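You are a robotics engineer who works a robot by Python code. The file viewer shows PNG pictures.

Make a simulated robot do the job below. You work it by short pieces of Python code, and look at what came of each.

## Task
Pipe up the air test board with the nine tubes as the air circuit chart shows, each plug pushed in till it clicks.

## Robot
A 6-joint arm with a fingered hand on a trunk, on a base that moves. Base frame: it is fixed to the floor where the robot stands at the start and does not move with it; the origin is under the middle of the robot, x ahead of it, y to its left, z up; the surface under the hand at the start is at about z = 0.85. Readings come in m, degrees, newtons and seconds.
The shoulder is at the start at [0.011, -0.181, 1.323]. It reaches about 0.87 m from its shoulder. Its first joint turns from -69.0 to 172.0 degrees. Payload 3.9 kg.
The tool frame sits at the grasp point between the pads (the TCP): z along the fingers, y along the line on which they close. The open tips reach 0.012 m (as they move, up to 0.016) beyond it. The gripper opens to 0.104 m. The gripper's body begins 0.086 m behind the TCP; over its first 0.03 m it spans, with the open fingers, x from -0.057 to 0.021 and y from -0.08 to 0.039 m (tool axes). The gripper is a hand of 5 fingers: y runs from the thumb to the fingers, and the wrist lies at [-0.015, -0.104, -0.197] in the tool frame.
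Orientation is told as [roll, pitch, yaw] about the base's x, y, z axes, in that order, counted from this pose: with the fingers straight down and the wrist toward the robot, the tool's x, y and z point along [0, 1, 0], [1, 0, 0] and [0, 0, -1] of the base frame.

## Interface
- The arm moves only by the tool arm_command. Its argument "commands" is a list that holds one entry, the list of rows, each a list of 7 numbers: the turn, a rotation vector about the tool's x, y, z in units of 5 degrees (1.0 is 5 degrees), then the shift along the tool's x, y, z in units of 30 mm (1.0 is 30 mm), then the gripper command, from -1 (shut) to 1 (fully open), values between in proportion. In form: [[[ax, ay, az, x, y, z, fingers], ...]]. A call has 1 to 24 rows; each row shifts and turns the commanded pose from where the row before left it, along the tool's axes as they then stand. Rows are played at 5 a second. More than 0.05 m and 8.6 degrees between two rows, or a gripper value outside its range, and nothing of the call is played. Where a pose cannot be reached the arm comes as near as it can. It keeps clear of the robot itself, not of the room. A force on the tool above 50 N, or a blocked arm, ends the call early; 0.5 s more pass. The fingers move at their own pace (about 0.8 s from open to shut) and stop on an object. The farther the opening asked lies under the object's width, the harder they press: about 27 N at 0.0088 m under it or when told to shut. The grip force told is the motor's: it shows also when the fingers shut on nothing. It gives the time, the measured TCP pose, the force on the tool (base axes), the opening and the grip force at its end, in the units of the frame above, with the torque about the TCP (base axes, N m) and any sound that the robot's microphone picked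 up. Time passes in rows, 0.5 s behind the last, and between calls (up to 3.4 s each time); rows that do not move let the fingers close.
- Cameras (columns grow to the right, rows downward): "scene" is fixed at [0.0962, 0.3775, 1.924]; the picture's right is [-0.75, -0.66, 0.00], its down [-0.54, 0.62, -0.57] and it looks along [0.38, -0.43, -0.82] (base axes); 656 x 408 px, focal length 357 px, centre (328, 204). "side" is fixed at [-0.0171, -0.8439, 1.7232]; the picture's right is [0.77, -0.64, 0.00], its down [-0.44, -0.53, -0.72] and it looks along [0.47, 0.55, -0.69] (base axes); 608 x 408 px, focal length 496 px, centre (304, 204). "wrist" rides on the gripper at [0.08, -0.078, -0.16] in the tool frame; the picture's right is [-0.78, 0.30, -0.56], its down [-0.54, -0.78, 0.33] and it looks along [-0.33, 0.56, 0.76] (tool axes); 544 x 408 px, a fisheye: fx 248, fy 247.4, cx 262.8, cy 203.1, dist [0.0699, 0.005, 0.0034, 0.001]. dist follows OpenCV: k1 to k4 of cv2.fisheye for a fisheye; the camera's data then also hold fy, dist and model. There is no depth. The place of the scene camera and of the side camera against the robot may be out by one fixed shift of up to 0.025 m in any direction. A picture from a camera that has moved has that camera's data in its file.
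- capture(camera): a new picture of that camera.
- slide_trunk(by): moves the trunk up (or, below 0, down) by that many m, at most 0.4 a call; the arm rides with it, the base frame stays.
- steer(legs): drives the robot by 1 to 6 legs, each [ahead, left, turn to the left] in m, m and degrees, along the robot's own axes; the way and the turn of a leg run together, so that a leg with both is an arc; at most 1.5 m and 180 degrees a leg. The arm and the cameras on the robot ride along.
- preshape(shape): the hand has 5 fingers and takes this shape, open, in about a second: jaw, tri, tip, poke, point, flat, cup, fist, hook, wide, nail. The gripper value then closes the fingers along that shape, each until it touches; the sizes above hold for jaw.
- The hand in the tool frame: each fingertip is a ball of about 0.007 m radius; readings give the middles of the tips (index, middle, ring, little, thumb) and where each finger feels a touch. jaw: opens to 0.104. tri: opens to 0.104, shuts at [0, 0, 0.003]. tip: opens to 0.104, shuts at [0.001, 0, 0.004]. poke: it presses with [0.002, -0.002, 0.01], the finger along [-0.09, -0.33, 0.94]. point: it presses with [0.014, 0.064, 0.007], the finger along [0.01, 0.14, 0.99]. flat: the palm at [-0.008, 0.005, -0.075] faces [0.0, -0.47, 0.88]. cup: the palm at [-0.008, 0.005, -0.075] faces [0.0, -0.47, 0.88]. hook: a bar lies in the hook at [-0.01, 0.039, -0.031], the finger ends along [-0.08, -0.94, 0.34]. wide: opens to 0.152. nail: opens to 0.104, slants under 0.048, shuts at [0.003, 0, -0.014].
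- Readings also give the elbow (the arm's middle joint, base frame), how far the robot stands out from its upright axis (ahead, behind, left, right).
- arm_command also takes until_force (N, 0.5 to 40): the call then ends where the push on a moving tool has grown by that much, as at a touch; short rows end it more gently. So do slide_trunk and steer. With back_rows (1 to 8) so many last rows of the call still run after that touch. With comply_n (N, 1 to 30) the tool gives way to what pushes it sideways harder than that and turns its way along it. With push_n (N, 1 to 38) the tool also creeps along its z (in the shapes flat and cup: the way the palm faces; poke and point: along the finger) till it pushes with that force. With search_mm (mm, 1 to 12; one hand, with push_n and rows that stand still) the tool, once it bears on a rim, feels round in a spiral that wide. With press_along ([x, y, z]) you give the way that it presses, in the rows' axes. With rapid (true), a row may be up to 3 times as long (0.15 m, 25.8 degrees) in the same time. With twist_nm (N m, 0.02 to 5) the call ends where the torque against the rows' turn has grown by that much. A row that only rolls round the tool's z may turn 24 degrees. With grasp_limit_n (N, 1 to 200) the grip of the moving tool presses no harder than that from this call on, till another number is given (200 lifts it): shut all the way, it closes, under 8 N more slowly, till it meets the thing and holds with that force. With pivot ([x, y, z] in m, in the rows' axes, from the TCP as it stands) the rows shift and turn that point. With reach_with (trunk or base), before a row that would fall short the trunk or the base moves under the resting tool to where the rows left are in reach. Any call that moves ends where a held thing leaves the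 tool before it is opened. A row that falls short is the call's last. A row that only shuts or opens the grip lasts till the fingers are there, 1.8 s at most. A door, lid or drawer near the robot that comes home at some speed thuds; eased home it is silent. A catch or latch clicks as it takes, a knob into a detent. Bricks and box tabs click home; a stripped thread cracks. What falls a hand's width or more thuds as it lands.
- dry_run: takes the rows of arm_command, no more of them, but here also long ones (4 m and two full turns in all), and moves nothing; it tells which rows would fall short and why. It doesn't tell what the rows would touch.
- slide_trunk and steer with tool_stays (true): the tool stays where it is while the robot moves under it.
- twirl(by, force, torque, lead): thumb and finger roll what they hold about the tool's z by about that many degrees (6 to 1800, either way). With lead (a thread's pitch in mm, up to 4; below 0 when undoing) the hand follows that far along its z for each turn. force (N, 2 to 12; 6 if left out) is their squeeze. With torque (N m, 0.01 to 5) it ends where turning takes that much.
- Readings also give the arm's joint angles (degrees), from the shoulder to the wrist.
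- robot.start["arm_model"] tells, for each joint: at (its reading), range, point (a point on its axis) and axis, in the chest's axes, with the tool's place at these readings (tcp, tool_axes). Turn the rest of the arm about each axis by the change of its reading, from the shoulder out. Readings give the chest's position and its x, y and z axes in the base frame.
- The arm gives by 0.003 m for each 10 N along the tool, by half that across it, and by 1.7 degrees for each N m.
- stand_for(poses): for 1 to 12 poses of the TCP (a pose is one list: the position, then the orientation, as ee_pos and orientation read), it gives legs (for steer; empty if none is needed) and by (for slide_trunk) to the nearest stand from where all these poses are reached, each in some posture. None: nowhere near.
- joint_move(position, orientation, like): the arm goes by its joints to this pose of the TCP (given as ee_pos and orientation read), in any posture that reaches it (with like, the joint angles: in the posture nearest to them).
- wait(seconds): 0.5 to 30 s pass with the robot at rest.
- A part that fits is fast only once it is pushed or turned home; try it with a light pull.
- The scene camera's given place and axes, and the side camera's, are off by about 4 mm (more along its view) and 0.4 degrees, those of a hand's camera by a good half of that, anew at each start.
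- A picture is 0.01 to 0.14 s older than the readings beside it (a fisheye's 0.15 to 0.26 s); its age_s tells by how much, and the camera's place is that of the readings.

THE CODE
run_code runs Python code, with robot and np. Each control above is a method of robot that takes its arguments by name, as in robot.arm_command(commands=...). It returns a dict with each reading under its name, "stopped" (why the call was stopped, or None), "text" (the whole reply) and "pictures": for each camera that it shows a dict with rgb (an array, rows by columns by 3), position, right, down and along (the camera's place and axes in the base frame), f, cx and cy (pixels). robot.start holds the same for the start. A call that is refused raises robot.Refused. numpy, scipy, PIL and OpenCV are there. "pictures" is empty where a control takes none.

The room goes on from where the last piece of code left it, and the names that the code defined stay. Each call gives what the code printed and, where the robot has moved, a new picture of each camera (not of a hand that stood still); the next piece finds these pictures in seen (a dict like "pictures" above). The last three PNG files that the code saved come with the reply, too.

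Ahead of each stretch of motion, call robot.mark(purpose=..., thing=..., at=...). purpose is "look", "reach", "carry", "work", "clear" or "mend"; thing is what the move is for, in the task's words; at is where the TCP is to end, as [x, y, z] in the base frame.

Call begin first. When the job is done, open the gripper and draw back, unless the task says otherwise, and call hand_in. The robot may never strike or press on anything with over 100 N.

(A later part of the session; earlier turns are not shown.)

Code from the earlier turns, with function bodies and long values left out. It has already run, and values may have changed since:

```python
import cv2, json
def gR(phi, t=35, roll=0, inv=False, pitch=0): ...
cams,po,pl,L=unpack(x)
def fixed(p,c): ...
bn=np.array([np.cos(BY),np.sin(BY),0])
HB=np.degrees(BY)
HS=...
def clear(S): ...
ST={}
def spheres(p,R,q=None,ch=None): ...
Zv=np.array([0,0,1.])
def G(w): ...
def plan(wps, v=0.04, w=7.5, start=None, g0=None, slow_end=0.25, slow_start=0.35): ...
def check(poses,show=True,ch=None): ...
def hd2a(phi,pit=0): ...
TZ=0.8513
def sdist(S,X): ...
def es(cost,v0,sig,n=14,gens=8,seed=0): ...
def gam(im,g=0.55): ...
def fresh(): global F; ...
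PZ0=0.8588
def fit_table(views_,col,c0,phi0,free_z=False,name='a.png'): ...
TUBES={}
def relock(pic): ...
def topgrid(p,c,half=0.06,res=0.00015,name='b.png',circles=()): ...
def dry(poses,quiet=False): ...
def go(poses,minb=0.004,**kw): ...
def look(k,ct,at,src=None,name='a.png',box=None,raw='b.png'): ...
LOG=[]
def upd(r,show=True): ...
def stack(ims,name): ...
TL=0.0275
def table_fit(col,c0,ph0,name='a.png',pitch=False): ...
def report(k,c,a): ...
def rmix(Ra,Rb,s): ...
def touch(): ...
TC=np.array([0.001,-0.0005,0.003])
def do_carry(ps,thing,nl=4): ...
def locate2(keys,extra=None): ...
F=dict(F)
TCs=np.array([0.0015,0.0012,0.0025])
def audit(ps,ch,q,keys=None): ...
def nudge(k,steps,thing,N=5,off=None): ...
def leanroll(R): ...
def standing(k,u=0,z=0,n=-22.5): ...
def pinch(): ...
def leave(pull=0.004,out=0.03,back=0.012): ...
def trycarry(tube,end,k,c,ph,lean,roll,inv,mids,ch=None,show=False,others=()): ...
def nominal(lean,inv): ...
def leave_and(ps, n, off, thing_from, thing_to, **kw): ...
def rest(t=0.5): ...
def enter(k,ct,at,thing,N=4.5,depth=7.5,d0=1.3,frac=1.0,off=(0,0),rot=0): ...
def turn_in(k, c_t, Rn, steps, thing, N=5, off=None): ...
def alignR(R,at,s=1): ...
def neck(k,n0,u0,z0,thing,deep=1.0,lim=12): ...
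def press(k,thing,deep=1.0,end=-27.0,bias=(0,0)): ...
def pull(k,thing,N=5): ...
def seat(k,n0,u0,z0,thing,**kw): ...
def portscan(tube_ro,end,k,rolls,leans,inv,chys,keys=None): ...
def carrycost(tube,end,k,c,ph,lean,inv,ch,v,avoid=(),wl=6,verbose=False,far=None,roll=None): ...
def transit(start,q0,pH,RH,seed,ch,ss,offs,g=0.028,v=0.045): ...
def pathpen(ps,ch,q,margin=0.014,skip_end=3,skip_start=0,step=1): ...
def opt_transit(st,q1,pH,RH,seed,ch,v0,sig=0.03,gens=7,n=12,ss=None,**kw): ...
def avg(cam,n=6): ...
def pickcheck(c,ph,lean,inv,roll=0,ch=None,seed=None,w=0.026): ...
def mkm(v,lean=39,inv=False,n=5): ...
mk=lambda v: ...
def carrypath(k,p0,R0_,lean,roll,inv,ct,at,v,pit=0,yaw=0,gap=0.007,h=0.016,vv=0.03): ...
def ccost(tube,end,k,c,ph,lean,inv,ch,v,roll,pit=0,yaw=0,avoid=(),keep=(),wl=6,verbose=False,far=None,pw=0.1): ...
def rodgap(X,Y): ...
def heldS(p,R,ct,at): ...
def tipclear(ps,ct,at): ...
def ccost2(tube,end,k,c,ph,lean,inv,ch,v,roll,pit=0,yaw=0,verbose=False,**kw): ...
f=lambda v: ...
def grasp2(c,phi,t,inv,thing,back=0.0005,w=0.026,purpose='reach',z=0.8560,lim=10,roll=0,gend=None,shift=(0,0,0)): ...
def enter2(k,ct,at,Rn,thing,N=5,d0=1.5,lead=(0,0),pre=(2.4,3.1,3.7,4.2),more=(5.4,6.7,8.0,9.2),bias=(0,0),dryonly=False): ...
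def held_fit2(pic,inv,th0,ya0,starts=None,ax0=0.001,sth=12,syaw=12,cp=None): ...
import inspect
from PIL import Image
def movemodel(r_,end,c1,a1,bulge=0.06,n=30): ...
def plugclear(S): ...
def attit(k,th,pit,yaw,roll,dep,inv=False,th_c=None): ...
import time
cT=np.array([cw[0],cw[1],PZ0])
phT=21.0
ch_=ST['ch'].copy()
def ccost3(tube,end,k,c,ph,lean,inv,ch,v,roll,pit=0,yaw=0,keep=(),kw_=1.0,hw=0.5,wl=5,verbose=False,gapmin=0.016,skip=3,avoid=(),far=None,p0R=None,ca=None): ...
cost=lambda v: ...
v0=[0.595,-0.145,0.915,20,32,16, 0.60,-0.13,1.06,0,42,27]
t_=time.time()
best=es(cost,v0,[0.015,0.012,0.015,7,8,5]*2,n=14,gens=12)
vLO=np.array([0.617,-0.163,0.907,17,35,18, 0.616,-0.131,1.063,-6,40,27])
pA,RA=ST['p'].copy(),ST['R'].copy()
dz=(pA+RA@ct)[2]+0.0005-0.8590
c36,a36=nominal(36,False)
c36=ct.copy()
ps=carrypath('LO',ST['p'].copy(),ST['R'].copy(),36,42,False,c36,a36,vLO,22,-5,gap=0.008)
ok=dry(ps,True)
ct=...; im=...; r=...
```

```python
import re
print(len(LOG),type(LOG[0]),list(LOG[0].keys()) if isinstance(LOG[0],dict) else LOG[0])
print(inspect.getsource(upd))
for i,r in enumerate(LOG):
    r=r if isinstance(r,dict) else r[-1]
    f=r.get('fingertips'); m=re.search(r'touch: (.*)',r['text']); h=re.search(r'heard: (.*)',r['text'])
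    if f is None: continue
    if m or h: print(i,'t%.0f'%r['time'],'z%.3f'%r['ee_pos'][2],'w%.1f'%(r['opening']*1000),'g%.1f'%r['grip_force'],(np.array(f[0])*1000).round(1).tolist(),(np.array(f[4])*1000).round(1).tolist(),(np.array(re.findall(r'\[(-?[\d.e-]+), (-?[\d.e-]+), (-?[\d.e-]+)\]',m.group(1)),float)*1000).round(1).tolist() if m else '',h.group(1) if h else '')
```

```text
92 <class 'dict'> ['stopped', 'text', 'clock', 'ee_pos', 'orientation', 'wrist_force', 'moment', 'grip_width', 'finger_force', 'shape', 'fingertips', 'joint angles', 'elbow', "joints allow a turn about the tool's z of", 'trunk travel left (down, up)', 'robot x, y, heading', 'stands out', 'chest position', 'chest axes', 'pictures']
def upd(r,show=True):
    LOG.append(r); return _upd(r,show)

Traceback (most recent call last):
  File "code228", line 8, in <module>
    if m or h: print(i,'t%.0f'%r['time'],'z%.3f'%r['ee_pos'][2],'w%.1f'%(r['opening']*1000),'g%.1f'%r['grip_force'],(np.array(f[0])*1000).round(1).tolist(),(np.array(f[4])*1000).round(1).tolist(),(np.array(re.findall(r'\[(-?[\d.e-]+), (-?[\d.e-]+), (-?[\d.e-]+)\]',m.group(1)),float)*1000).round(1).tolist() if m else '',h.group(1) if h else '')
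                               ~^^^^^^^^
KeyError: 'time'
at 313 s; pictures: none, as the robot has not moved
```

```python
for i,r in enumerate(LOG):
    f=r.get('fingertips'); m=re.search(r'touch: (.*)',r['text']); h=re.search(r'heard: (.*)',r['text'])
    if f is None: continue
    if m or h: print(i,'t%.0f'%r['clock'],'z%.3f'%r['ee_pos'][2],'w%.1f'%(r['grip_width']*1000),'g%.1f'%r['finger_force'],(np.array(f[0])*1000).round(1).tolist(),(np.array(f[4])*1000).round(1).tolist(),(np.array(re.findall(r'\[(-?[\d.e-]+), (-?[\d.e-]+), (-?[\d.e-]+)\]',m.group(1)),float)*1000).round(1).tolist() if m else '',h.group(1) if h else '','Fz',r['wrist_force'][2])
print(robot.start['text'][-2500:])
```

```text
1 t82 z0.863 w14.4 g3.2 [1.3, 10.2, 2.2] [0.1, -9.8, 1.9] [[-5.8, -11.0, 10.4]]  Fz 0.7
4 t91 z0.862 w19.2 g16.4 [0.5, 12.3, 1.4] [1.2, -13.8, 2.1] [[1.3, 7.7, 3.0], [-0.8, -8.2, 2.1]]  Fz 1.6
7 t96 z0.861 w9.7 g9.3 [1.4, 10.9, 4.4] [1.1, -13.9, 3.3] [[-0.7, 8.9, 6.7], [0.0, -8.6, 2.8]]  Fz 4.4
8 t97 z0.885 w9.6 g4.4 [1.0, 12.0, 4.4] [1.3, -14.1, 3.4] [[0.0, 6.7, 5.2], [1.0, -7.2, 2.7]]  Fz -0.9
9 t100 z0.950 w8.4 g4.2 [1.0, 12.0, 4.4] [0.3, -13.2, 2.6] [[0.1, 7.4, 4.5], [0.5, -7.3, 2.9]]  Fz 0.5
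12 t111 z0.860 w17.6 g9.9 [1.1, 12.5, 2.2] [2.2, -13.4, 2.7] [[0.8, 7.9, 2.2], [-0.3, -9.6, 4.7]]  Fz 4.1
13 t114 z0.948 w16.6 g4.8 [0.8, 12.6, 3.0] [1.1, -12.8, 1.9] [[0.9, 7.8, 3.5], [1.8, -6.9, 2.7]]  Fz 0.3
14 t116 z0.943 w17.0 g5.4 [0.7, 12.4, 3.1] [2.1, -13.6, 3.0] [[0.6, 6.8, 2.1], [2.4, -8.8, 3.1]]  Fz 0.6
15 t118 z0.953 w12.8 g9.8 [0.7, 11.8, 3.7] [2.8, -12.6, 2.3] [[1.1, 7.2, 3.1], [2.8, -6.7, 3.4]]  Fz -1.1
16 t120 z0.956 w12.0 g16.0 [2.0, 7.2, 2.1] [0.1, -12.3, 1.5] [[1.2, 5.1, 4.3], [1.0, -7.1, 3.9]]  Fz 4.5
18 t126 z0.949 w3.6 g12.0 [1.1, 8.7, 4.1] [-1.8, -7.4, 2.4] [[3.1, 6.1, 3.5], [0.6, -2.9, 2.9]]  Fz -1.3
19 t127 z0.949 w3.8 g11.8 [1.1, 8.7, 4.1] [-1.3, -6.5, 1.5] [[3.3, 6.9, 5.3], [-0.4, -1.9, 0.7]] snap Fz -1.6
20 t128 z0.950 w3.5 g11.6 [1.1, 8.7, 4.1] [-0.5, -7.1, 2.3] [[2.8, 6.2, 3.1], [1.0, -2.1, 0.4]]  Fz -1.3
24 t137 z0.862 w8.9 g9.9 [0.6, 10.6, 3.9] [1.8, -13.8, 3.4] [[-1.1, 7.9, 7.4], [1.0, -10.2, 4.3]]  Fz 8.4
25 t138 z0.881 w8.3 g3.8 [1.3, 10.5, 3.7] [0.8, -14.9, 3.0] [[0.2, 7.0, 3.9], [1.3, -7.7, 2.7]]  Fz 0.4
26 t144 z1.111 w9.4 g4.1 [0.7, 11.8, 3.4] [0.4, -13.7, 3.2] [[0.2, 8.5, 3.9], [1.3, -8.5, 4.0]]  Fz -0.4
27 t150 z1.110 w9.3 g8.1 [0.5, 9.8, 3.8] [-1.5, -10.6, 2.0] [[0.6, 9.0, 4.3], [-1.1, -5.8, 3.2]]  Fz 0.0
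28 t159 z1.107 w10.0 g4.7 [1.5, 11.9, 4.0] [-0.1, -12.9, 2.8] [[0.2, 7.2, 4.3], [1.6, -7.7, 3.2]]  Fz -0.6
29 t165 z1.105 w8.8 g4.3 [1.5, 11.9, 4.0] [-1.3, -13.4, 3.0] [[-0.5, 7.9, 3.7], [-0.1, -7.6, 2.7]]  Fz -0.5
30 t167 z1.109 w8.6 g9.7 [1.5, 11.9, 4.0] [-0.3, -11.3, 1.9] [[-0.2, 7.6, 4.2], [0.4, -6.9, 3.3]]  Fz -1.1
31 t169 z1.108 w7.8 g10.0 [2.3, 12.5, 4.2] [-0.4, -10.8, 1.5] [[0.4, 7.8, 3.7], [-0.7, -7.0, 2.8]]  Fz -0.1
32 t170 z1.113 w7.6 g10.0 [1.9, 12.3, 4.6] [0.4, -10.9, 3.0] [[1.9, 8.8, 3.6], [0.4, -6.6, 3.4]]  Fz -2.5
34 t176 z1.111 w1.2 g12.0 [0.9, 7.9, 5.6] [-1.6, -9.3, 2.8] [[3.9, 5.1, 6.2], [0.2, -3.8, 3.7]] snap Fz -3.7
35 t177 z1.111 w0.0 g12.1 [1.1, 7.1, 4.6] [-0.2, -9.4, 3.6] [[2.3, 3.0, 4.0], [0.4, -4.5, 2.5]]  Fz -2.2
39 t188 z0.869 w9.0 g16.1 [11.6, 6.5, 3.6] [-7.5, -8.5, 0.5] [[12.4, 4.6, 6.8], [-2.3, -7.3, 1.9]]  Fz 14.9
43 t198 z0.862 w16.1 g7.5 [1.2, 10.5, 3.4] [-1.7, -15.3, 2.6] [[1.9, 5.1, 2.5], [-1.9, -9.7, 1.8]]  Fz 2.4
44 t199 z0.884 w14.1 g10.0 [1.2, 10.5, 3.4] [-1.7, -15.3, 2.6] [[1.2, 5.3, 3.3], [-0.5, -9.1, 2.9]]  Fz 0.3
45 t203 z0.930 w14.0 g10.3 [1.2, 10.5, 3.4] [-2.0, -14.8, 1.7] [[1.9, 4.6, 3.7], [-1.3, -9.1, 2.5]]  Fz -1.0
46 t205 z0.928 w12.9 g9.8 [2.3, 9.2, 4.1] [-2.0, -14.8, 1.7] [[3.2, 4.7, 2.4], [-1.0, -10.1, 3.1]]  Fz 0.8
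47 t206 z0.931 w12.6 g9.7 [1.5, 8.9, 3.0] [-2.0, -14.8, 1.7] [[2.7, 5.0, 2.5], [-1.3, -9.9, 3.5]]  Fz 0.5
48 t208 z0.930 w13.4 g10.5 [1.2, 9.2, 3.1] [-2.0, -14.8, 1.7] [[0.6, 4.9, 3.0], [-1.6, -9.3, 2.6]]  Fz 0.6
50 t214 z0.930 w0.1 g12.0 [2.4, 3.7, 3.9] [0.9, -12.4, 3.1] [[0.9, -0.7, 4.1], [1.9, -6.0, 2.2]]  Fz -0.9
51 t215 z0.930 w0.1 g12.3 [2.4, 3.7, 3.9] [0.9, -12.4, 3.1] [[1.4, -0.3, 2.3], [0.1, -7.5, 2.8]] snap Fz -1.3
52 t216 z0.929 w0.1 g12.2 [2.4, 3.7, 3.9] [1.3, -12.2, 3.4] [[0.2, -0.7, 4.2], [-0.7, -6.7, 3.0]]  Fz -0.4
56 t223 z0.862 w10.0 g9.4 [0.7, 11.6, 3.8] [0.6, -12.9, 2.8] [[1.7, 9.5, 6.6], [0.4, -6.9, 3.1]]  Fz 3.4
57 t228 z0.985 w8.5 g4.2 [0.7, 11.6, 3.8] [0.6, -12.9, 2.8] [[0.9, 7.1, 3.8], [0.5, -6.9, 3.7]]  Fz 0.7
58 t229 z0.985 w8.5 g4.3 [1.1, 12.3, 5.0] [-0.9, -12.8, 2.7] [[1.0, 6.8, 4.1], [-1.2, -7.3, 3.5]]  Fz -0.4
59 t235 z0.985 w8.9 g9.7 [1.4, 12.8, 4.5] [-0.5, -11.5, 0.9] [[1.1, 7.3, 4.4], [-0.5, -5.4, 3.2]]  Fz -2.2
60 t236 z0.985 w8.9 g10.1 [1.4, 12.8, 4.5] [-0.5, -11.5, 0.9] [[0.9, 7.4, 4.5], [0.3, -6.7, 3.1]]  Fz -2.5
61 t238 z0.986 w7.3 g10.3 [1.2, 11.9, 5.2] [1.4, -12.9, 2.9] [[2.9, 8.3, 4.3], [0.9, -7.4, 4.0]]  Fz -0.2
62 t238 z0.986 w8.2 g7.2 [0.7, 12.7, 4.5] [0.6, -12.8, 3.1] [[0.4, 7.3, 3.9], [-0.5, -6.9, 2.9]]  Fz 0.7
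65 t242 z0.980 w4.3 g0.1 [1.1, 9.1, 4.0] [0.1, -10.7, 3.0] [[-1.8, -3.9, 4.4]]  Fz 0.1
66 t244 z0.984 w0.0 g10.8 [2.0, 6.5, 4.9] [0.7, -8.3, 4.0] [[0.3, 3.2, 2.4], [-1.7, -3.9, 3.5]] snap Fz -0.4
67 t245 z0.985 w0.0 g12.5 [2.0, 6.5, 4.9] [0.7, -8.3, 4.0] [[-2.0, 3.1, 4.2], [-2.0, -3.5, 4.5]]  Fz 0.3
72 t256 z0.863 w9.3 g9.5 [1.3, 12.3, 4.3] [0.9, -12.7, 3.2] [[0.4, 8.0, 4.3], [-0.7, -9.6, 4.6]]  Fz 3.9
73 t257 z0.874 w7.7 g4.2 [1.4, 12.3, 5.4] [0.4, -14.6, 4.0] [[0.7, 7.0, 6.6], [-1.2, -8.6, 5.1]]  Fz 0.2
74 t259 z0.905 w8.0 g5.2 [0.7, 10.8, 2.7] [0.4, -14.6, 4.0] [[0.2, 6.1, 4.8], [-1.0, -8.8, 5.0]]  Fz 1.2
75 t261 z0.952 w9.0 g6.4 [0.7, 10.8, 2.7] [-1.4, -12.6, 3.2] [[0.0, 7.0, 4.9], [-0.7, -8.0, 4.8]]  Fz 0.0
76 t265 z1.110 w0.1 g6.0 [2.0, 5.9, 5.5] [-0.3, -7.0, 2.9]  thud Fz 0.3
80 t270 z0.862 w9.0 g10.5 [1.8, 11.1, 3.8] [1.6, -13.7, 3.1] [[3.0, 7.5, 4.5], [-1.0, -10.6, 6.7]]  Fz 4.2
81 t272 z0.884 w7.9 g4.0 [0.8, 12.1, 5.2] [0.3, -13.4, 3.4] [[1.1, 7.1, 4.0], [-0.1, -8.7, 3.6]]  Fz -0.7
82 t276 z1.105 w6.4 g4.6 [0.8, 12.1, 5.2] [0.3, -13.4, 3.4] [[0.5, 6.6, 3.8], [-0.7, -7.5, 3.7]]  Fz 0.9
83 t277 z1.104 w8.2 g4.4 [0.9, 10.6, 3.0] [0.3, -13.4, 3.4] [[1.3, 7.4, 3.9], [-1.4, -8.3, 4.4]]  Fz 0.0
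84 t291 z1.111 w7.4 g8.4 [0.8, 10.2, 3.8] [-0.2, -10.7, 2.0] [[1.4, 9.5, 3.9], [-0.8, -5.9, 3.3]]  Fz 0.8
85 t292 z1.111 w8.0 g4.0 [1.0, 10.8, 4.1] [1.2, -11.5, 3.0] [[0.6, 9.0, 4.4], [-0.5, -6.2, 4.1]]  Fz 0.1
86 t305 z0.890 w8.0 g4.3 [1.0, 10.8, 4.1] [0.1, -11.3, 1.8] [[1.1, 6.3, 4.2], [0.4, -7.8, 3.1]]  Fz 0.0
87 t305 z0.890 w8.0 g4.0 [1.0, 10.8, 4.1] [1.0, -10.5, 2.8] [[0.8, 5.9, 3.6], [-0.3, -7.8, 2.9]]  Fz -0.4
88 t307 z0.862 w6.2 g4.7 [0.7, 9.1, 3.4] [1.0, -10.5, 2.8] [[1.5, 7.6, 3.6], [-2.1, -8.3, 4.2]]  Fz 1.5
89 t308 z0.861 w6.9 g6.0 [0.7, 9.1, 3.4] [1.0, -10.5, 2.8] [[1.0, 7.2, 3.9], [-0.9, -9.6, 3.9]]  Fz 1.5
90 t312 z1.104 w6.3 g0.1 [1.9, 5.3, 3.1] [0.6, -6.6, 1.0]  thud Fz -0.2
91 t312 z1.104 w0.1 g0.1 [2.4, 4.9, 3.4] [0.3, -6.6, 4.3]  thud Fz -0.3
clock: 0.0
ee_pos: [0.3623, -0.2499, 1.3182]
orientation: [0.1, -0.1, 0.0]
wrist_force: [1.0, 0.4, 0.3]
moment: [0.01, -0.03, -0.01]
grip_width: 0.1038
finger_force: 0.2
shape: jaw
fingertips: [[0.0059, 0.0588, 0.0019], [-0.0109, 0.0592, 0.0041], [-0.028, 0.059, 0.0004], [-0.0425, 0.0572, -0.0191], [-0.0003, -0.0592, 0.0025]]
joint angles: [11.4, 139.5, 0.0, 120.1, -57.6, 44.0, -152.0]
elbow: [-0.0075, -0.3963, 1.5746]
trunk travel left (down, up): [-0.425, 0.032]
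robot x, y, heading: [-0.0007, -0.0004, 0.1]
stands out: [0.439, 0.284, 0.284, 0.478]
chest position: [-0.0295, -0.0042, 1.3218]
chest axes: [[1.0, 0.0, -0.0033], [0.0, 1.0, 0.0031], [0.0033, -0.0031, 1.0]]
at 313 s; pictures: none, as the robot has not moved
```

```python
ims=[]
for i in (12,13,43,44,45,24,25,57,81,89):
    r=LOG[i]; print(i,r['orientation'],r['ee_pos'],(np.array(r['fingertips'][1:4])*1000).round(1).tolist(),re.search(r'touch: (.*)',r['text']).group(1),list(r['pictures']))
    if 'wrist' in r['pictures']:
        c=cv2.resize(gam(r['pictures']['wrist']['rgb'][165:295,215:345],0.7),None,fx=3.6,fy=3.6,interpolation=cv2.INTER_CUBIC); cv2.putText(c,str(i),(5,25),0,0.9,(0,255,0),2); ims.append(c)
while len(ims)%4: ims.append(ims[0]*0)
Image.fromarray(np.vstack([np.hstack(ims[i:i+4]) for i in range(0,len(ims),4)])).save('a.png')
for i in (10,11,40,41,42,23,55): r=LOG[i]; print(i,r['ee_pos'],r['orientation'],r['grip_width'],r['finger_force'],r['fingertips'][0],r['fingertips'][4],r['wrist_force'])
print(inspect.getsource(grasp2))
```

```text
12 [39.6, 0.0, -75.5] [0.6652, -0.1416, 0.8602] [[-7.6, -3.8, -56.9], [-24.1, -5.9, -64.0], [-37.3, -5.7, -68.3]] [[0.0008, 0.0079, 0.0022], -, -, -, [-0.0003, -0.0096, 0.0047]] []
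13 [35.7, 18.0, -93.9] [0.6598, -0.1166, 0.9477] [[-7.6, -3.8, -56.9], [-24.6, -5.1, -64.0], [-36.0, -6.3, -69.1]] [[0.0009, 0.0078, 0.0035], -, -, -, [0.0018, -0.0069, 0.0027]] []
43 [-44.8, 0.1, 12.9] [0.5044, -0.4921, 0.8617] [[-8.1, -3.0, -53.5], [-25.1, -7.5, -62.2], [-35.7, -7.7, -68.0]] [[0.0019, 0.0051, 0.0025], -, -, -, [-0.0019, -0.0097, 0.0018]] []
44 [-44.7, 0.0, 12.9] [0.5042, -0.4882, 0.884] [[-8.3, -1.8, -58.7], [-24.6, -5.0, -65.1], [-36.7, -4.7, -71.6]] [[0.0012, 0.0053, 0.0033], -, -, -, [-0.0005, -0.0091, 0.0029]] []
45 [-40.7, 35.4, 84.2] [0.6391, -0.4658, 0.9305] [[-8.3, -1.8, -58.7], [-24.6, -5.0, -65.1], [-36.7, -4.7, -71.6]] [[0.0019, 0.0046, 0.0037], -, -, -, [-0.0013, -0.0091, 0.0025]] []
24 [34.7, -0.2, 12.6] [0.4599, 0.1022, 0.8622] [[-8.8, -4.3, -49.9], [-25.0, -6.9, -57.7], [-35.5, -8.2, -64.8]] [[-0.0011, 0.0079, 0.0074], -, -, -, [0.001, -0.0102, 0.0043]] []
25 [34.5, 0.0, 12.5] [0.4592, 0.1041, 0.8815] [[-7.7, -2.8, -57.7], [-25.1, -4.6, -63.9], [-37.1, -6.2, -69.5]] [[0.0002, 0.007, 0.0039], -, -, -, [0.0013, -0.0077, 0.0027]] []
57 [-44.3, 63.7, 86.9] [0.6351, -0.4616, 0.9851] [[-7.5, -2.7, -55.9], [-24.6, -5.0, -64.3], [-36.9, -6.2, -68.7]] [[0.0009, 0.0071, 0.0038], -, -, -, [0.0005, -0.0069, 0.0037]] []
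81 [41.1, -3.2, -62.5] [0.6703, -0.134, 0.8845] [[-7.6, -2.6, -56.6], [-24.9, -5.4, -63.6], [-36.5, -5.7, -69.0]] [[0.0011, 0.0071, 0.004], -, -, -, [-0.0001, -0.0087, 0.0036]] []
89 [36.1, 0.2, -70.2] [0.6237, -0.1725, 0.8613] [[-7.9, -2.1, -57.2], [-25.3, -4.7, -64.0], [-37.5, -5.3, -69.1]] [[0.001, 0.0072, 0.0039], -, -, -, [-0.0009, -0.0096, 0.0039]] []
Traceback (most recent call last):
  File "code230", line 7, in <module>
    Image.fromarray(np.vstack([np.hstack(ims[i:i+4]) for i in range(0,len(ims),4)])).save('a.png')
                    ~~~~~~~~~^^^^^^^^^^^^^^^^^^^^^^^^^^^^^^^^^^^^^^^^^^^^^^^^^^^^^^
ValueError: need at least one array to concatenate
at 313 s; pictures: none, as the robot has not moved
```

```python
for i in (0,2,3,5,6,10,11,38,40,41,42,23,55,71,79): r=LOG[i]; print(i,r['clock'],r['ee_pos'],r['orientation'],r['grip_width'],r['finger_force'],r['fingertips'][0],r['fingertips'][4],r['wrist_force'])
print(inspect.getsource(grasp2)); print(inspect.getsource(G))
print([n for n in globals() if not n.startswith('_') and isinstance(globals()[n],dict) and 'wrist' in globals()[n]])
fresh()
a=cv2.resize(gam(F['side']['rgb'][150:280,250:400],0.8),None,fx=6,fy=6,interpolation=cv2.INTER_CUBIC); b=cv2.resize(gam(F['scene']['rgb'][140:270,270:420],0.8),None,fx=6,fy=6,interpolation=cv2.INTER_CUBIC)
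Image.fromarray(np.hstack([a,b])).save('a.png')
```

```text
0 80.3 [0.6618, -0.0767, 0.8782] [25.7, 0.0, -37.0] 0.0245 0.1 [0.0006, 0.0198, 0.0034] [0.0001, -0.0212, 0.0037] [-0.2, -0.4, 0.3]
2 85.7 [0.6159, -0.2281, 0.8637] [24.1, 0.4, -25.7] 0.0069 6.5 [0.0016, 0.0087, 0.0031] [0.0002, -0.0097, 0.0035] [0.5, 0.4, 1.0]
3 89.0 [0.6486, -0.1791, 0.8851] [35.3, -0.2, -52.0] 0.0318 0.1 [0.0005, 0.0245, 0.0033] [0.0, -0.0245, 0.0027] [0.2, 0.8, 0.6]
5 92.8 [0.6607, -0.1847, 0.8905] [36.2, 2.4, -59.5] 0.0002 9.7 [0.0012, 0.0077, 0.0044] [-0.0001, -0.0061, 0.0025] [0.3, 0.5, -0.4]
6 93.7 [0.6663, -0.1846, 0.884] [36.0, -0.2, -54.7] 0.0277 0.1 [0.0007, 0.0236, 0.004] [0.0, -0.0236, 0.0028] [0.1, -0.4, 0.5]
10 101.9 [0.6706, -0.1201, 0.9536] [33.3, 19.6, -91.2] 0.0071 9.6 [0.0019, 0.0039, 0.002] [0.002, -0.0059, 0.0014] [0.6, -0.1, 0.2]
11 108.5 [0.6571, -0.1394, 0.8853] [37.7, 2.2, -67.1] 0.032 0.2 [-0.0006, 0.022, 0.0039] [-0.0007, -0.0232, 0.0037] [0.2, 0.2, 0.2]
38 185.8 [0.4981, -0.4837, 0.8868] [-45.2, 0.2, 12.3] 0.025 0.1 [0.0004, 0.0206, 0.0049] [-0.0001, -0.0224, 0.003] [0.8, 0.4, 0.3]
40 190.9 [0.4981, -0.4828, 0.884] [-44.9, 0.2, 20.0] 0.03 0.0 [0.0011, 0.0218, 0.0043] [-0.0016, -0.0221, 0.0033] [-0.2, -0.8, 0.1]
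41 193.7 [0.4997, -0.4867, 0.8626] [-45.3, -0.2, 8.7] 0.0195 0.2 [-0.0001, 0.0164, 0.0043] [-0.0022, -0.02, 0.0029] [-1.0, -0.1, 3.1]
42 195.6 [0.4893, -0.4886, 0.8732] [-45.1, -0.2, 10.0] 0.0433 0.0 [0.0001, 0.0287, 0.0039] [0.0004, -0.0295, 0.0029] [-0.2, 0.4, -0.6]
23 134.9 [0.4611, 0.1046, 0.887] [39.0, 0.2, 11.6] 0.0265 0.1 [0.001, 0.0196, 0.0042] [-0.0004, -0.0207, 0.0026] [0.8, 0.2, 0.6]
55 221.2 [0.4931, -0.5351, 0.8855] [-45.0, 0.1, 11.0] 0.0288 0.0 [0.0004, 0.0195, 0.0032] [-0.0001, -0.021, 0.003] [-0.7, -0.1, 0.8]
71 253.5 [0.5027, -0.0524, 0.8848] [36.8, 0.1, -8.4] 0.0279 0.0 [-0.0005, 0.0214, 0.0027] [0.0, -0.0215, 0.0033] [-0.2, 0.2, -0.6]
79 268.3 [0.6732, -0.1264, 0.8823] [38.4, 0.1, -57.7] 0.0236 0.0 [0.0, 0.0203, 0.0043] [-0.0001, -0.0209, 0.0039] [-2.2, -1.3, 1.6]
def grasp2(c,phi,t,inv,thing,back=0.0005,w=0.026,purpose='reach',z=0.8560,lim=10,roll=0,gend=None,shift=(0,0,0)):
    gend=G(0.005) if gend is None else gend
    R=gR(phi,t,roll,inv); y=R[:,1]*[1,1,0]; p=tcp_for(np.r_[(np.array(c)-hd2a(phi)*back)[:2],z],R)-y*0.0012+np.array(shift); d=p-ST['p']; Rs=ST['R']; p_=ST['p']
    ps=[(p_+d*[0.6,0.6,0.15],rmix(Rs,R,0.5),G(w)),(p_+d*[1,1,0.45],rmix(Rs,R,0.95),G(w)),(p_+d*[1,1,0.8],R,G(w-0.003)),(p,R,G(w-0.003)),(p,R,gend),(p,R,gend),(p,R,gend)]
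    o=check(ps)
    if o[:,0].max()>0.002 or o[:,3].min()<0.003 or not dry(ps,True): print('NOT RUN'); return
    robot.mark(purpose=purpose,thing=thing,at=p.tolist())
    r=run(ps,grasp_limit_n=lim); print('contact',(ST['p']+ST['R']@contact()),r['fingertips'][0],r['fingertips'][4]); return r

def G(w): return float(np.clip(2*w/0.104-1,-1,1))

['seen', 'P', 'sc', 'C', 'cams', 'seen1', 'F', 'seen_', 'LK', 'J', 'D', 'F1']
at 313 s; pictures: a.png
```

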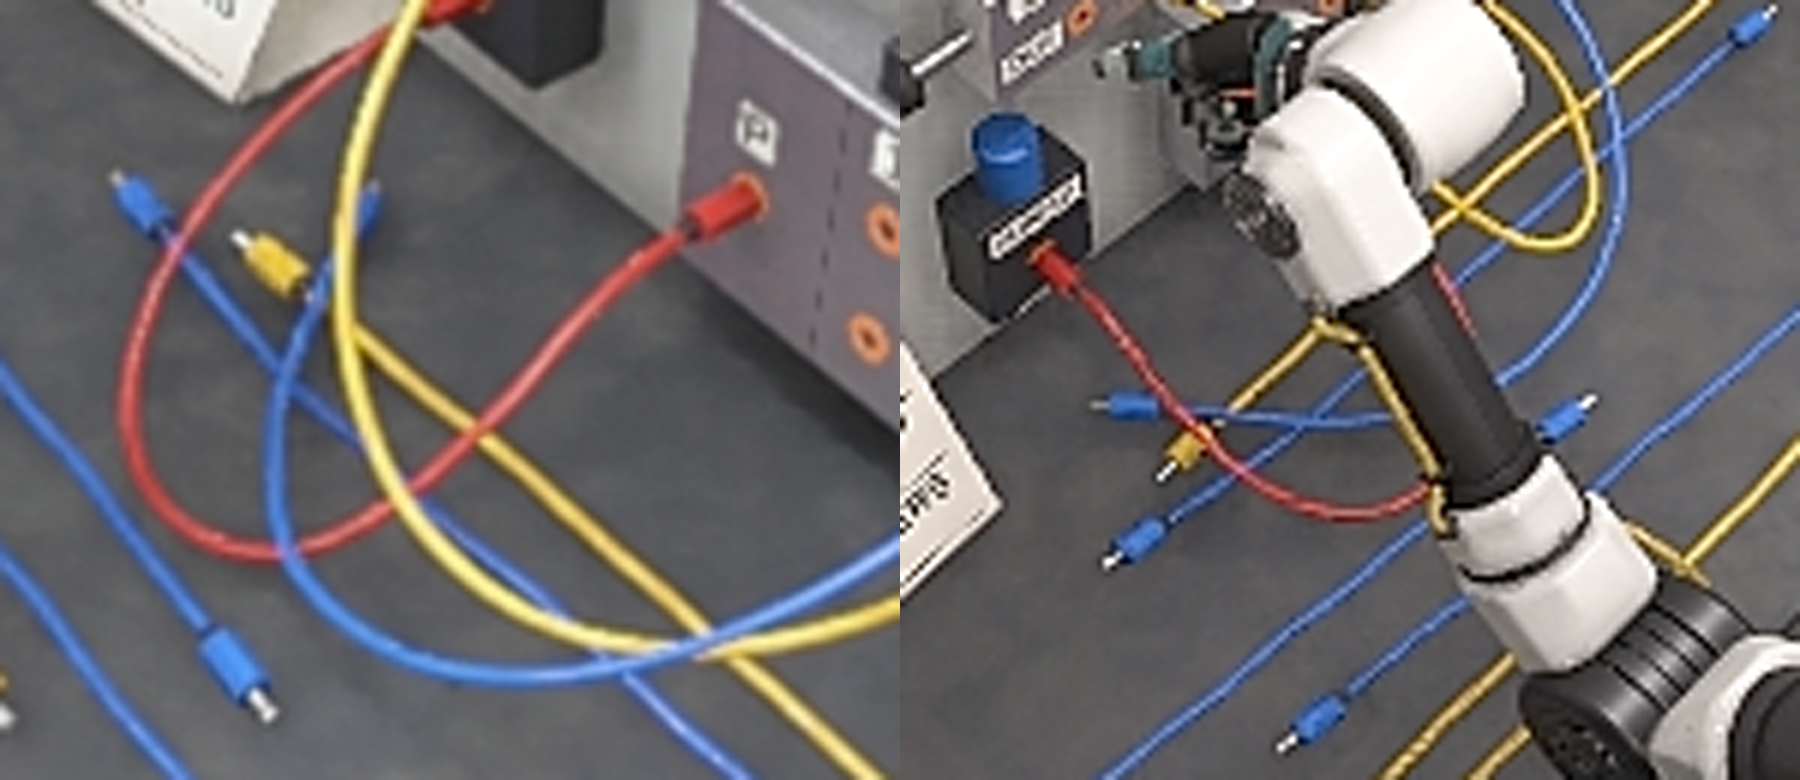

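```python
import linecache
ks=[k for k in linecache.cache if str(k).startswith('code')]
ks.sort(key=lambda s:int(re.sub(r'\D','',s) or 0)); print(len(ks))
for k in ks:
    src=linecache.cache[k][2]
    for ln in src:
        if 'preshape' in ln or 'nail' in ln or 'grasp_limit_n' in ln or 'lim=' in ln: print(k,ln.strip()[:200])
```

```text
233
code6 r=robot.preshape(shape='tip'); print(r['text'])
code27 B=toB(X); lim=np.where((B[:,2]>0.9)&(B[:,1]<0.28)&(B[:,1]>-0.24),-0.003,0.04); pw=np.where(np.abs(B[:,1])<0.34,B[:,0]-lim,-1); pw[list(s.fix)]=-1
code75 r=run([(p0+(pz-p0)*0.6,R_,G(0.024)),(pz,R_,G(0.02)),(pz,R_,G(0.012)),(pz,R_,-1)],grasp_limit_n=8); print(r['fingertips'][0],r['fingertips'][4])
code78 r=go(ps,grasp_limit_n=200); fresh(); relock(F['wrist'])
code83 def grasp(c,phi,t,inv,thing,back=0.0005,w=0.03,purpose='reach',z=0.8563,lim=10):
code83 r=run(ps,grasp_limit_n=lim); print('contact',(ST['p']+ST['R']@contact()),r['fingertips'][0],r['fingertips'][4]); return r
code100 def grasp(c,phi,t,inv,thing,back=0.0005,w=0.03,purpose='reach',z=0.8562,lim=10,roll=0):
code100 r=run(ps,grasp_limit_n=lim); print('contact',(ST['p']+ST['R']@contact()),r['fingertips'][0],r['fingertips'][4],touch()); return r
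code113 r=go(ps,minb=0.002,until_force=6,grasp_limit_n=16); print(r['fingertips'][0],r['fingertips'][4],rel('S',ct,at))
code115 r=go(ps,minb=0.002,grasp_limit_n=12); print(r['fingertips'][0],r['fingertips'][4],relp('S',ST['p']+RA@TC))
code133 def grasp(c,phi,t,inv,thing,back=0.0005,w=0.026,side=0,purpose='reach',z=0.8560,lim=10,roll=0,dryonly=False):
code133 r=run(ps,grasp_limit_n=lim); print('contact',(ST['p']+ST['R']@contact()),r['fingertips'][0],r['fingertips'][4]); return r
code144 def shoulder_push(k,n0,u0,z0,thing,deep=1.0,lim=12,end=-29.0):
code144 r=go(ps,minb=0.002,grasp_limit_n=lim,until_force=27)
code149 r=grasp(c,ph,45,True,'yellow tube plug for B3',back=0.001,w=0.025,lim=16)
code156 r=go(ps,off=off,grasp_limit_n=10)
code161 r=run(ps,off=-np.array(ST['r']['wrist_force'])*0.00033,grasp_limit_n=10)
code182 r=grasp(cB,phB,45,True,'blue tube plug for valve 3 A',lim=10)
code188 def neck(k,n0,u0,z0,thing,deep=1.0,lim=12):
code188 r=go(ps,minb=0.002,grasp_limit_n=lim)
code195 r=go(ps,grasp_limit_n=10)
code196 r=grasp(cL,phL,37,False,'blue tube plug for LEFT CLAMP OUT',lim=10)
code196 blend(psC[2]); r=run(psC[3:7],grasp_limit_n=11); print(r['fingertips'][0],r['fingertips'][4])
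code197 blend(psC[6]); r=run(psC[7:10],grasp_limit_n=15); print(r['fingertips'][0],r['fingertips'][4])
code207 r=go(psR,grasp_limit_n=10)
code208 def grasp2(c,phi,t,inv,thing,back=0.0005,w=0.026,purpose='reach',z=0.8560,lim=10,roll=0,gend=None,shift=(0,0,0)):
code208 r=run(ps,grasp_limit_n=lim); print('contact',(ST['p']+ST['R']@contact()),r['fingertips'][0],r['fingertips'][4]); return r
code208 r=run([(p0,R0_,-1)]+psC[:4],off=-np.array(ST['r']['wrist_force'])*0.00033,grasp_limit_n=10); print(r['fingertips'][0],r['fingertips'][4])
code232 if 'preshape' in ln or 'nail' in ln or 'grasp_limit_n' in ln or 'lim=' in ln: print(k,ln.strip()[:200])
at 313 s; pictures: none, as the robot has not moved
```

```python
sc_,sd_=fixed(F['scene'],'scene'),fixed(F['side'],'side')
cB,phB=fit_table([sc_],'b',(0.62,-0.115),40,name='a.png')
topgrid(sc_,np.array([0.57,-0.15,PZ0]),0.13,0.00025,name='b.png'); topgrid(sd_,np.array([0.57,-0.15,PZ0]),0.13,0.00025,name='c.png')
HS0=HS.copy()
def attN(k,th,pit,yaw,roll,dep,inv=False,c_=np.array([0.003,0,-0.010])):
    a_=nominal(th,inv)[1]; R_=gR(HB+yaw,th,roll,inv,pitch=pit); return po[k]+bn*dep*0.001-R_@(c_+a_*TL),R_
HSn=HS0.copy(); HSn[14]=[0.003,0.022,-0.02,0.008]; HSn[15]=[0.001,-0.028,-0.028,0.01]; HS=HSn
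for k in ('LO','FU','FD','RI','RO','SD','SU'):
  for th in (20,28):
    s=''
    for roll in (-90,-60,-40,-20,0,20,40,60,90):
        p,R_=attN(k,th,0,0,roll,5); S=spheres(p,R_); s+=' | %d b%3.0f'%(roll,clear(S)[0]*1000)+(' p%3.0f'%(plugclear(S)*1000) if k=='LO' else '')
    print(k,th,s)
HS=HS0
```

```text
plug [ 0.6302 -0.1221  0.8588] heading 37.0 [10.2 -7.1 -3. ]
LO 20  | -90 b -0 p 48 | -60 b 18 p 37 | -40 b 18 p 29 | -20 b-15 p 21 | 0 b  2 p 13 | 20 b  9 p -0 | 40 b  4 p -6 | 60 b-22 p -3 | 90 b 18 p  8
LO 28  | -90 b 19 p 45 | -60 b 19 p 37 | -40 b 19 p 29 | -20 b  8 p 20 | 0 b 13 p 13 | 20 b 19 p  0 | 40 b 14 p -3 | 60 b  2 p -1 | 90 b 19 p 12
FU 20  | -90 b 18 | -60 b 18 | -40 b 18 | -20 b 18 | 0 b 18 | 20 b 18 | 40 b 18 | 60 b 18 | 90 b 18
FU 28  | -90 b 19 | -60 b 19 | -40 b 19 | -20 b 19 | 0 b 19 | 20 b 19 | 40 b 19 | 60 b 19 | 90 b 19
FD 20  | -90 b-17 | -60 b-12 | -40 b 18 | -20 b 18 | 0 b 18 | 20 b 18 | 40 b 18 | 60 b 18 | 90 b 18
FD 28  | -90 b  7 | -60 b  9 | -40 b 19 | -20 b 19 | 0 b 19 | 20 b 19 | 40 b 19 | 60 b 19 | 90 b 19
RI 20  | -90 b-21 | -60 b 18 | -40 b 18 | -20 b -1 | 0 b -7 | 20 b  9 | 40 b  4 | 60 b -5 | 90 b 10
RI 28  | -90 b  2 | -60 b 19 | -40 b 19 | -20 b 10 | 0 b  7 | 20 b 19 | 40 b 14 | 60 b 12 | 90 b 19
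RO 20  | -90 b-22 | -60 b  1 | -40 b 18 | -20 b 18 | 0 b  2 | 20 b  9 | 40 b  4 | 60 b-22 | 90 b-17
RO 28  | -90 b  2 | -60 b 11 | -40 b 19 | -20 b 19 | 0 b 13 | 20 b 19 | 40 b 14 | 60 b  2 | 90 b  7
SD 20  | -90 b 18 | -60 b 18 | -40 b 18 | -20 b 18 | 0 b 18 | 20 b 18 | 40 b 18 | 60 b 18 | 90 b 18
SD 28  | -90 b 19 | -60 b 19 | -40 b 19 | -20 b 19 | 0 b 19 | 20 b 19 | 40 b 19 | 60 b 19 | 90 b 19
SU 20  | -90 b 18 | -60 b  1 | -40 b 18 | -20 b 18 | 0 b 18 | 20 b 18 | 40 b 18 | 60 b 18 | 90 b 18
SU 28  | -90 b 19 | -60 b 11 | -40 b 19 | -20 b 19 | 0 b 19 | 20 b 19 | 40 b 19 | 60 b 19 | 90 b 19
at 313 s; pictures: a.png, b.png, c.png
```

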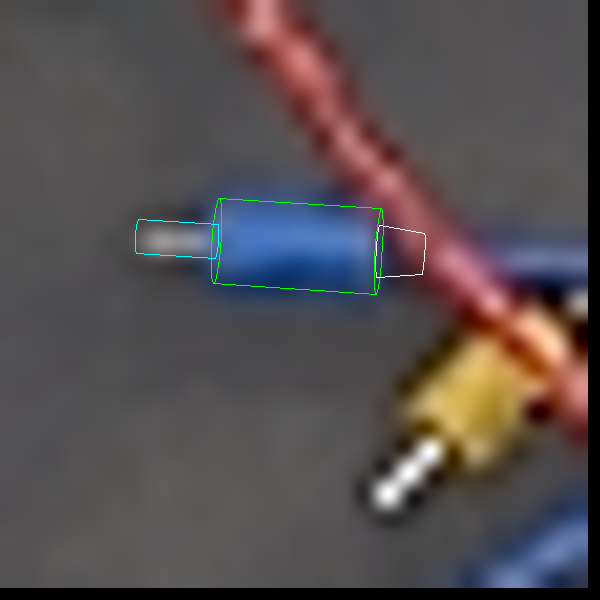

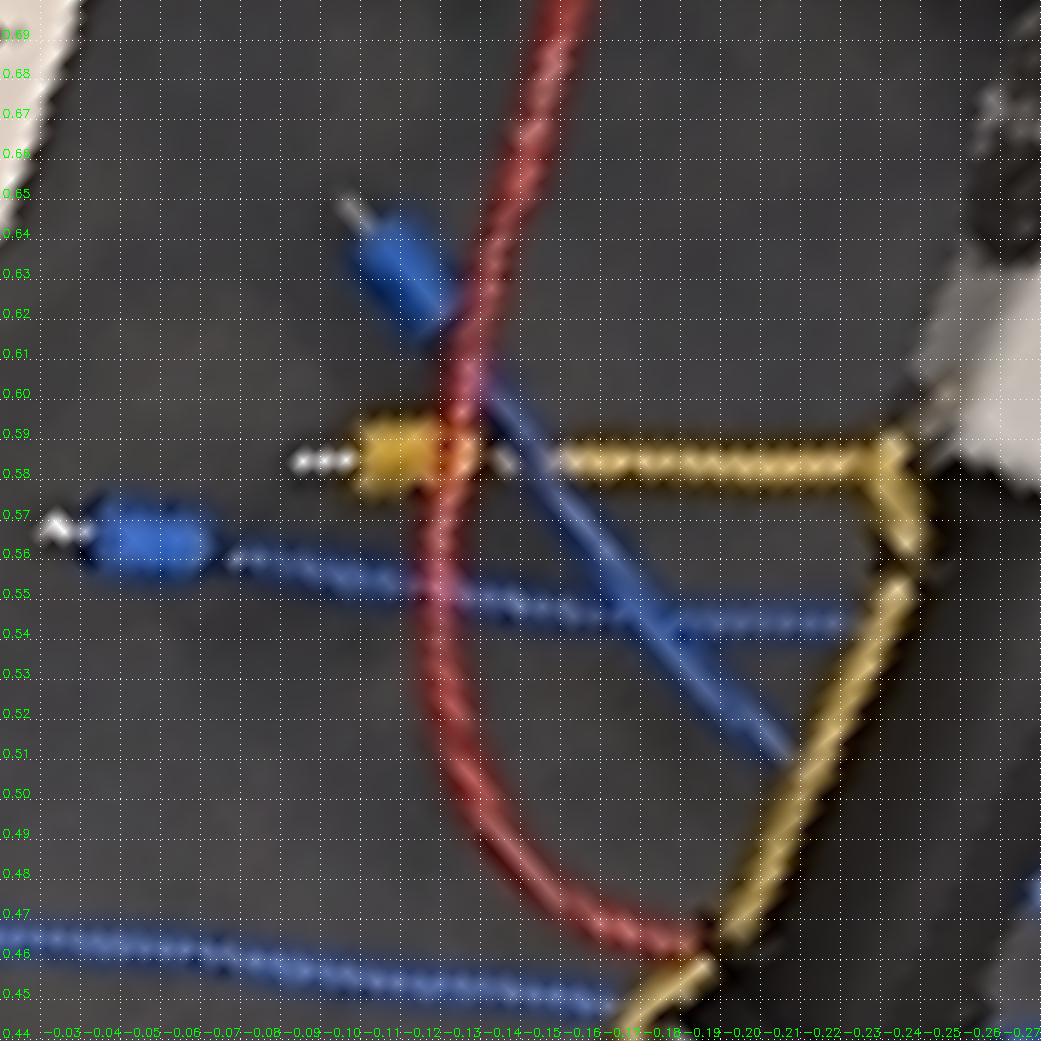

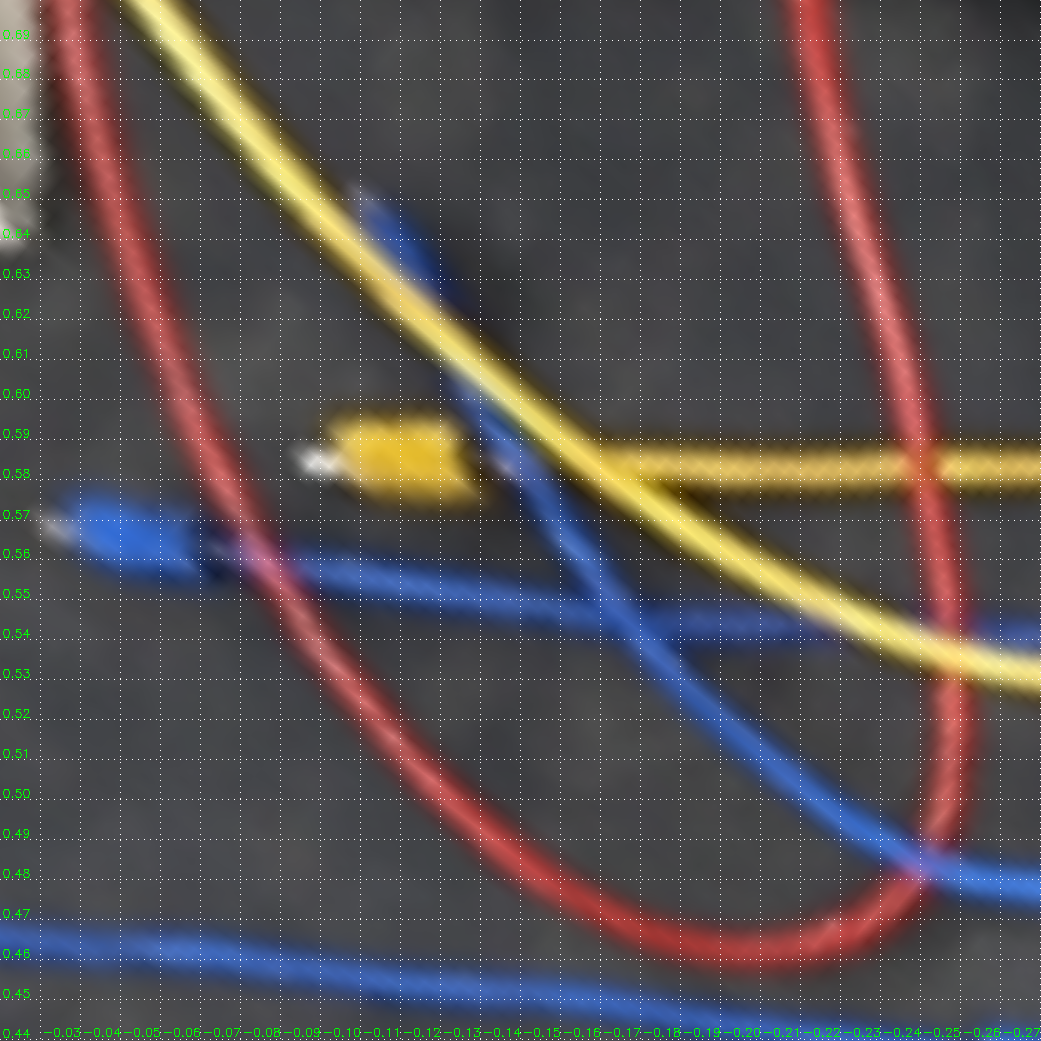

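```python
TUBES['B2']=movemodel(TUBES['B2'],0,np.r_[cB[:2],TZ+0.007],hd2a(phB),0,10)
R1=gR(32,22,0); p1=np.array([0.612,-0.148,1.0])
ps=plan([(np.array([0.632,-0.140,1.098]),gR(0,45,25),-1),(np.array([0.612,-0.138,1.06]),gR(22,30,5),-1),(p1,R1,-1)],v=0.035,w=8)
q=audit(ps,ST['ch'],ST['q'])
So=np.c_[p1+np.array([[0,0.06,0.003],[0,-0.06,0.003],[0,0.062,-0.03],[0,-0.058,-0.03]])@R1.T,np.full(4,0.01)]
print(clear(So),plugclear(So),{k:round(sdist(So,TUBES[k].X),3) for k in ('R','Y2','B2')})
print([int(sdist(spheres(p,R),TUBES['Y2'].X)*1000) for p,R,g in ps])
robot.mark(purpose='mend',thing='blue plug for LEFT CLAMP OUT, fallen on the table',at=[0.63,-0.122,0.86])
r=go(ps)
if r and not r['stopped']:
    r=upd(robot.preshape(shape='nail')); ST['g']=1; print(r['shape'],r['fingertips'])
```

```text
rows 10 err 0.0000 margin 12 maxdq 8 board 0.039 table 0.084 plugs 0.019 j2 -4 j4 93 end [40, -2, 93, -23, -92, 57] {'Y2': (0, 8)}
(np.float64(0.05227569616868808), np.float64(0.13591844843629963)) 0.06949599676077757 {'R': np.float64(0.053), 'Y2': np.float64(0.059), 'B2': np.float64(0.135)}
[4, 9, 14, 18, 20, 21, 15, 6, 0, 0]
rows 10 ikerr 0.0000 limit margin 12 maxdq 8 board 0.039 table 0.084 min j4 93 min|j6| 92 end [40, -2, 93, -23, -92, 57]
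t 313.4 p [0.658, -0.1603, 1.1042] o [64.4, 38.3, -79.9] F [0.4, 0.2, 0.6] w 0.0001 10.4 q [44, 5, 100, -2, -92, 119] | joints allow a turn about the tool's z of: [60.0, -110.0] / stopped in row 1: the held thing left the tool; the commanded pose is now the measured one
   off goal mm [ 46.  -12.3 104.2] deg [ 49.4 -25.3 -34.3]
at 313 s; pictures: scene, wrist, side
```

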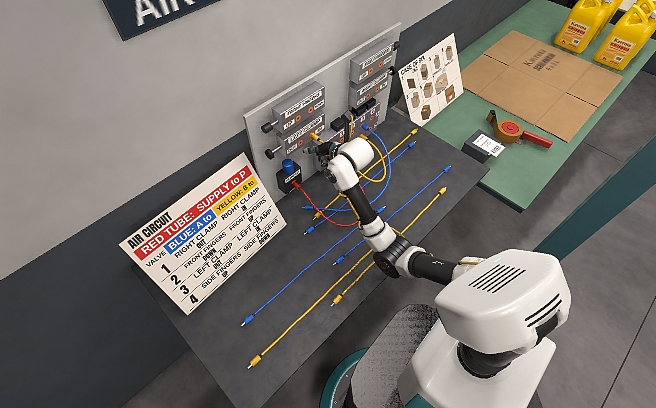

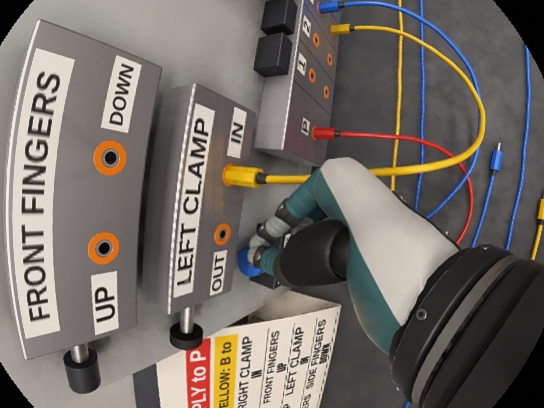

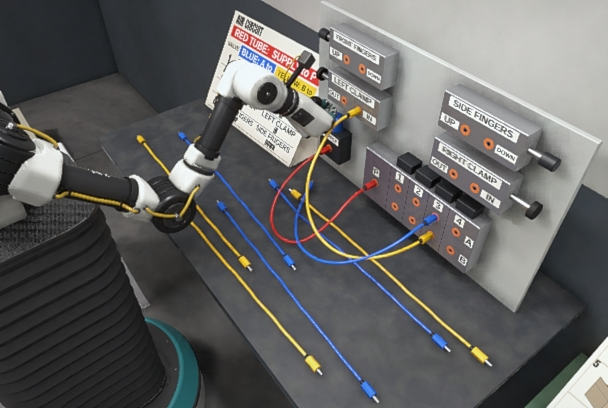

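```python
p1=np.array([0.612,-0.140,1.0])
ps=plan([(np.array([0.632,-0.140,1.098]),gR(0,45,25),G(0.02)),(np.array([0.612,-0.134,1.06]),gR(22,30,5),G(0.04)),(p1,R1,G(0.05))],v=0.035,w=8)
print([int(sdist(spheres(p,R),TUBES['Y2'].X)*1000) for p,R,g in ps])
r=go(ps)
if r and not r['stopped']:
    r=upd(robot.preshape(shape='nail')); ST['g']=1; print(r['shape'],r['fingertips'])
```

```text
[2, 8, 14, 19, 22, 24, 18, 12, 7, 8]
rows 10 ikerr 0.0000 limit margin 12 maxdq 8 board 0.039 table 0.084 min j4 93 min|j6| 92 end [40, -4, 93, -24, -92, 57]
t 316.2 p [0.6118, -0.1391, 0.999] o [22.2, 0.0, -57.9] F [0.5, -0.2, -0.7] w 0.0492 0.1 q [40, -4, 93, -25, -92, 57] | joints allow a turn about the tool's z of: [50.0, -160.0]
   off goal mm [-0.2  0.9 -1. ] deg [ 0.1 -0.2  0.1]
t 317.1 p [0.6119, -0.1391, 0.9991] o [22.2, -0.1, -57.9] F [0.1, 0.4, 0.7] w 0.0979 0.1 q [40, -4, 93, -25, -92, 57] | 
nail [[0.001, 0.0584, 0.0016], [-0.0095, -0.0045, -0.047], [-0.0257, -0.0076, -0.0549], [-0.0371, -0.0082, -0.0628], [-0.0005, -0.0588, 0.0018]]
at 317 s; pictures: scene, wrist, side
```

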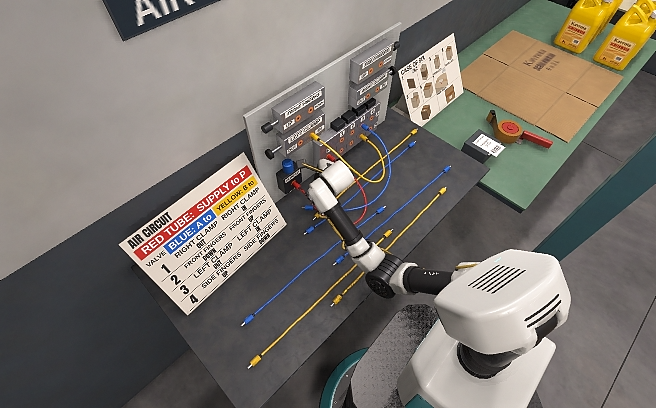

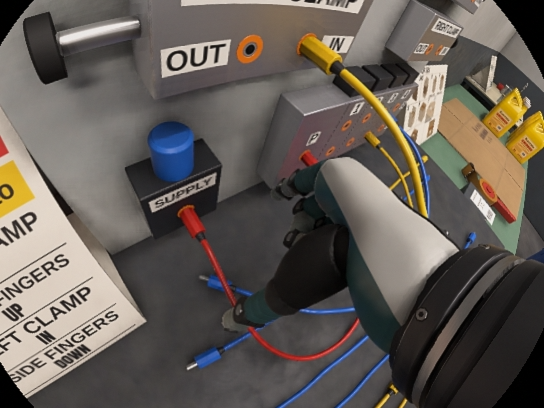

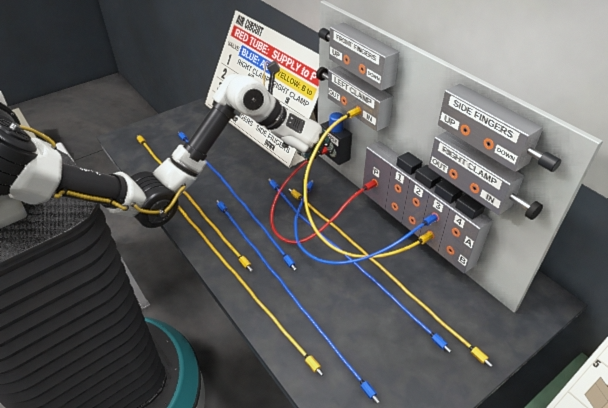

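```python
Rg=gR(37,20,0); pH=np.array([0.630,-0.144,0.892]); pA,RA=ST['p'].copy(),ST['R'].copy()
ps=[(pA+(pH-pA)*np.array([sx,sx,sz]),rmix(RA,Rg,sx),G(0.026)) for sx,sz in ((0.12,0.04),(0.35,0.14),(0.6,0.3),(0.82,0.52),(0.95,0.75),(1,0.92),(1,1))]
audit(ps,ST['ch'],ST['q'])
r=go(ps,grasp_limit_n=10); rest(); fresh(); relock(F['wrist']); print(ST['r']['fingertips'],ST['r']['grip_width'])
Image.fromarray(cv2.resize(gam(F['wrist']['rgb'][150:310,200:360],0.7),None,fx=6,fy=6,interpolation=cv2.INTER_CUBIC)).save('b.png')
cB,phB=table_fit('b',cB,phB,pitch=True)
```

```text
rows 7 err 0.0000 margin 19 maxdq 4 board 0.044 table 0.044 plugs 0.038 j2 -4 j4 82 end [33, -2, 82, -21, -76, 58] {'R': (1, 6), 'Y2': (10, 0)}
rows 7 ikerr 0.0000 limit margin 19 maxdq 4 board 0.044 table 0.044 min j4 82 min|j6| 76 end [33, -2, 82, -21, -76, 58]
t 319.1 p [0.6302, -0.1444, 0.8938] o [20.2, 0.3, -53.3] F [0.2, 0.4, 1.1] w 0.0262 0.0 q [34, -2, 82, -21, -76, 58] | joints allow a turn about the tool's z of: [90.0, -150.0]
   off goal mm [ 0.2 -0.4  1.8] deg [ 0.4  0.  -0.3]
[[0.0021, 0.0204, -0.0138], [-0.0092, -0.0045, -0.0469], [-0.0248, -0.0057, -0.0555], [-0.036, -0.0083, -0.0618], [0.0017, -0.0214, -0.0155]] 0.0259
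plug [ 0.6315 -0.1199  0.8588] heading 18.7 [  1.4   2.3 -18.3]
refined [ 0.6306 -0.1217  0.8527] heading 29.6 [-1.  -1.8 10.9 -4.5 13.4 -6.1] cost 0.35
at 320 s; pictures: scene, wrist, side, b.png, a.png
```

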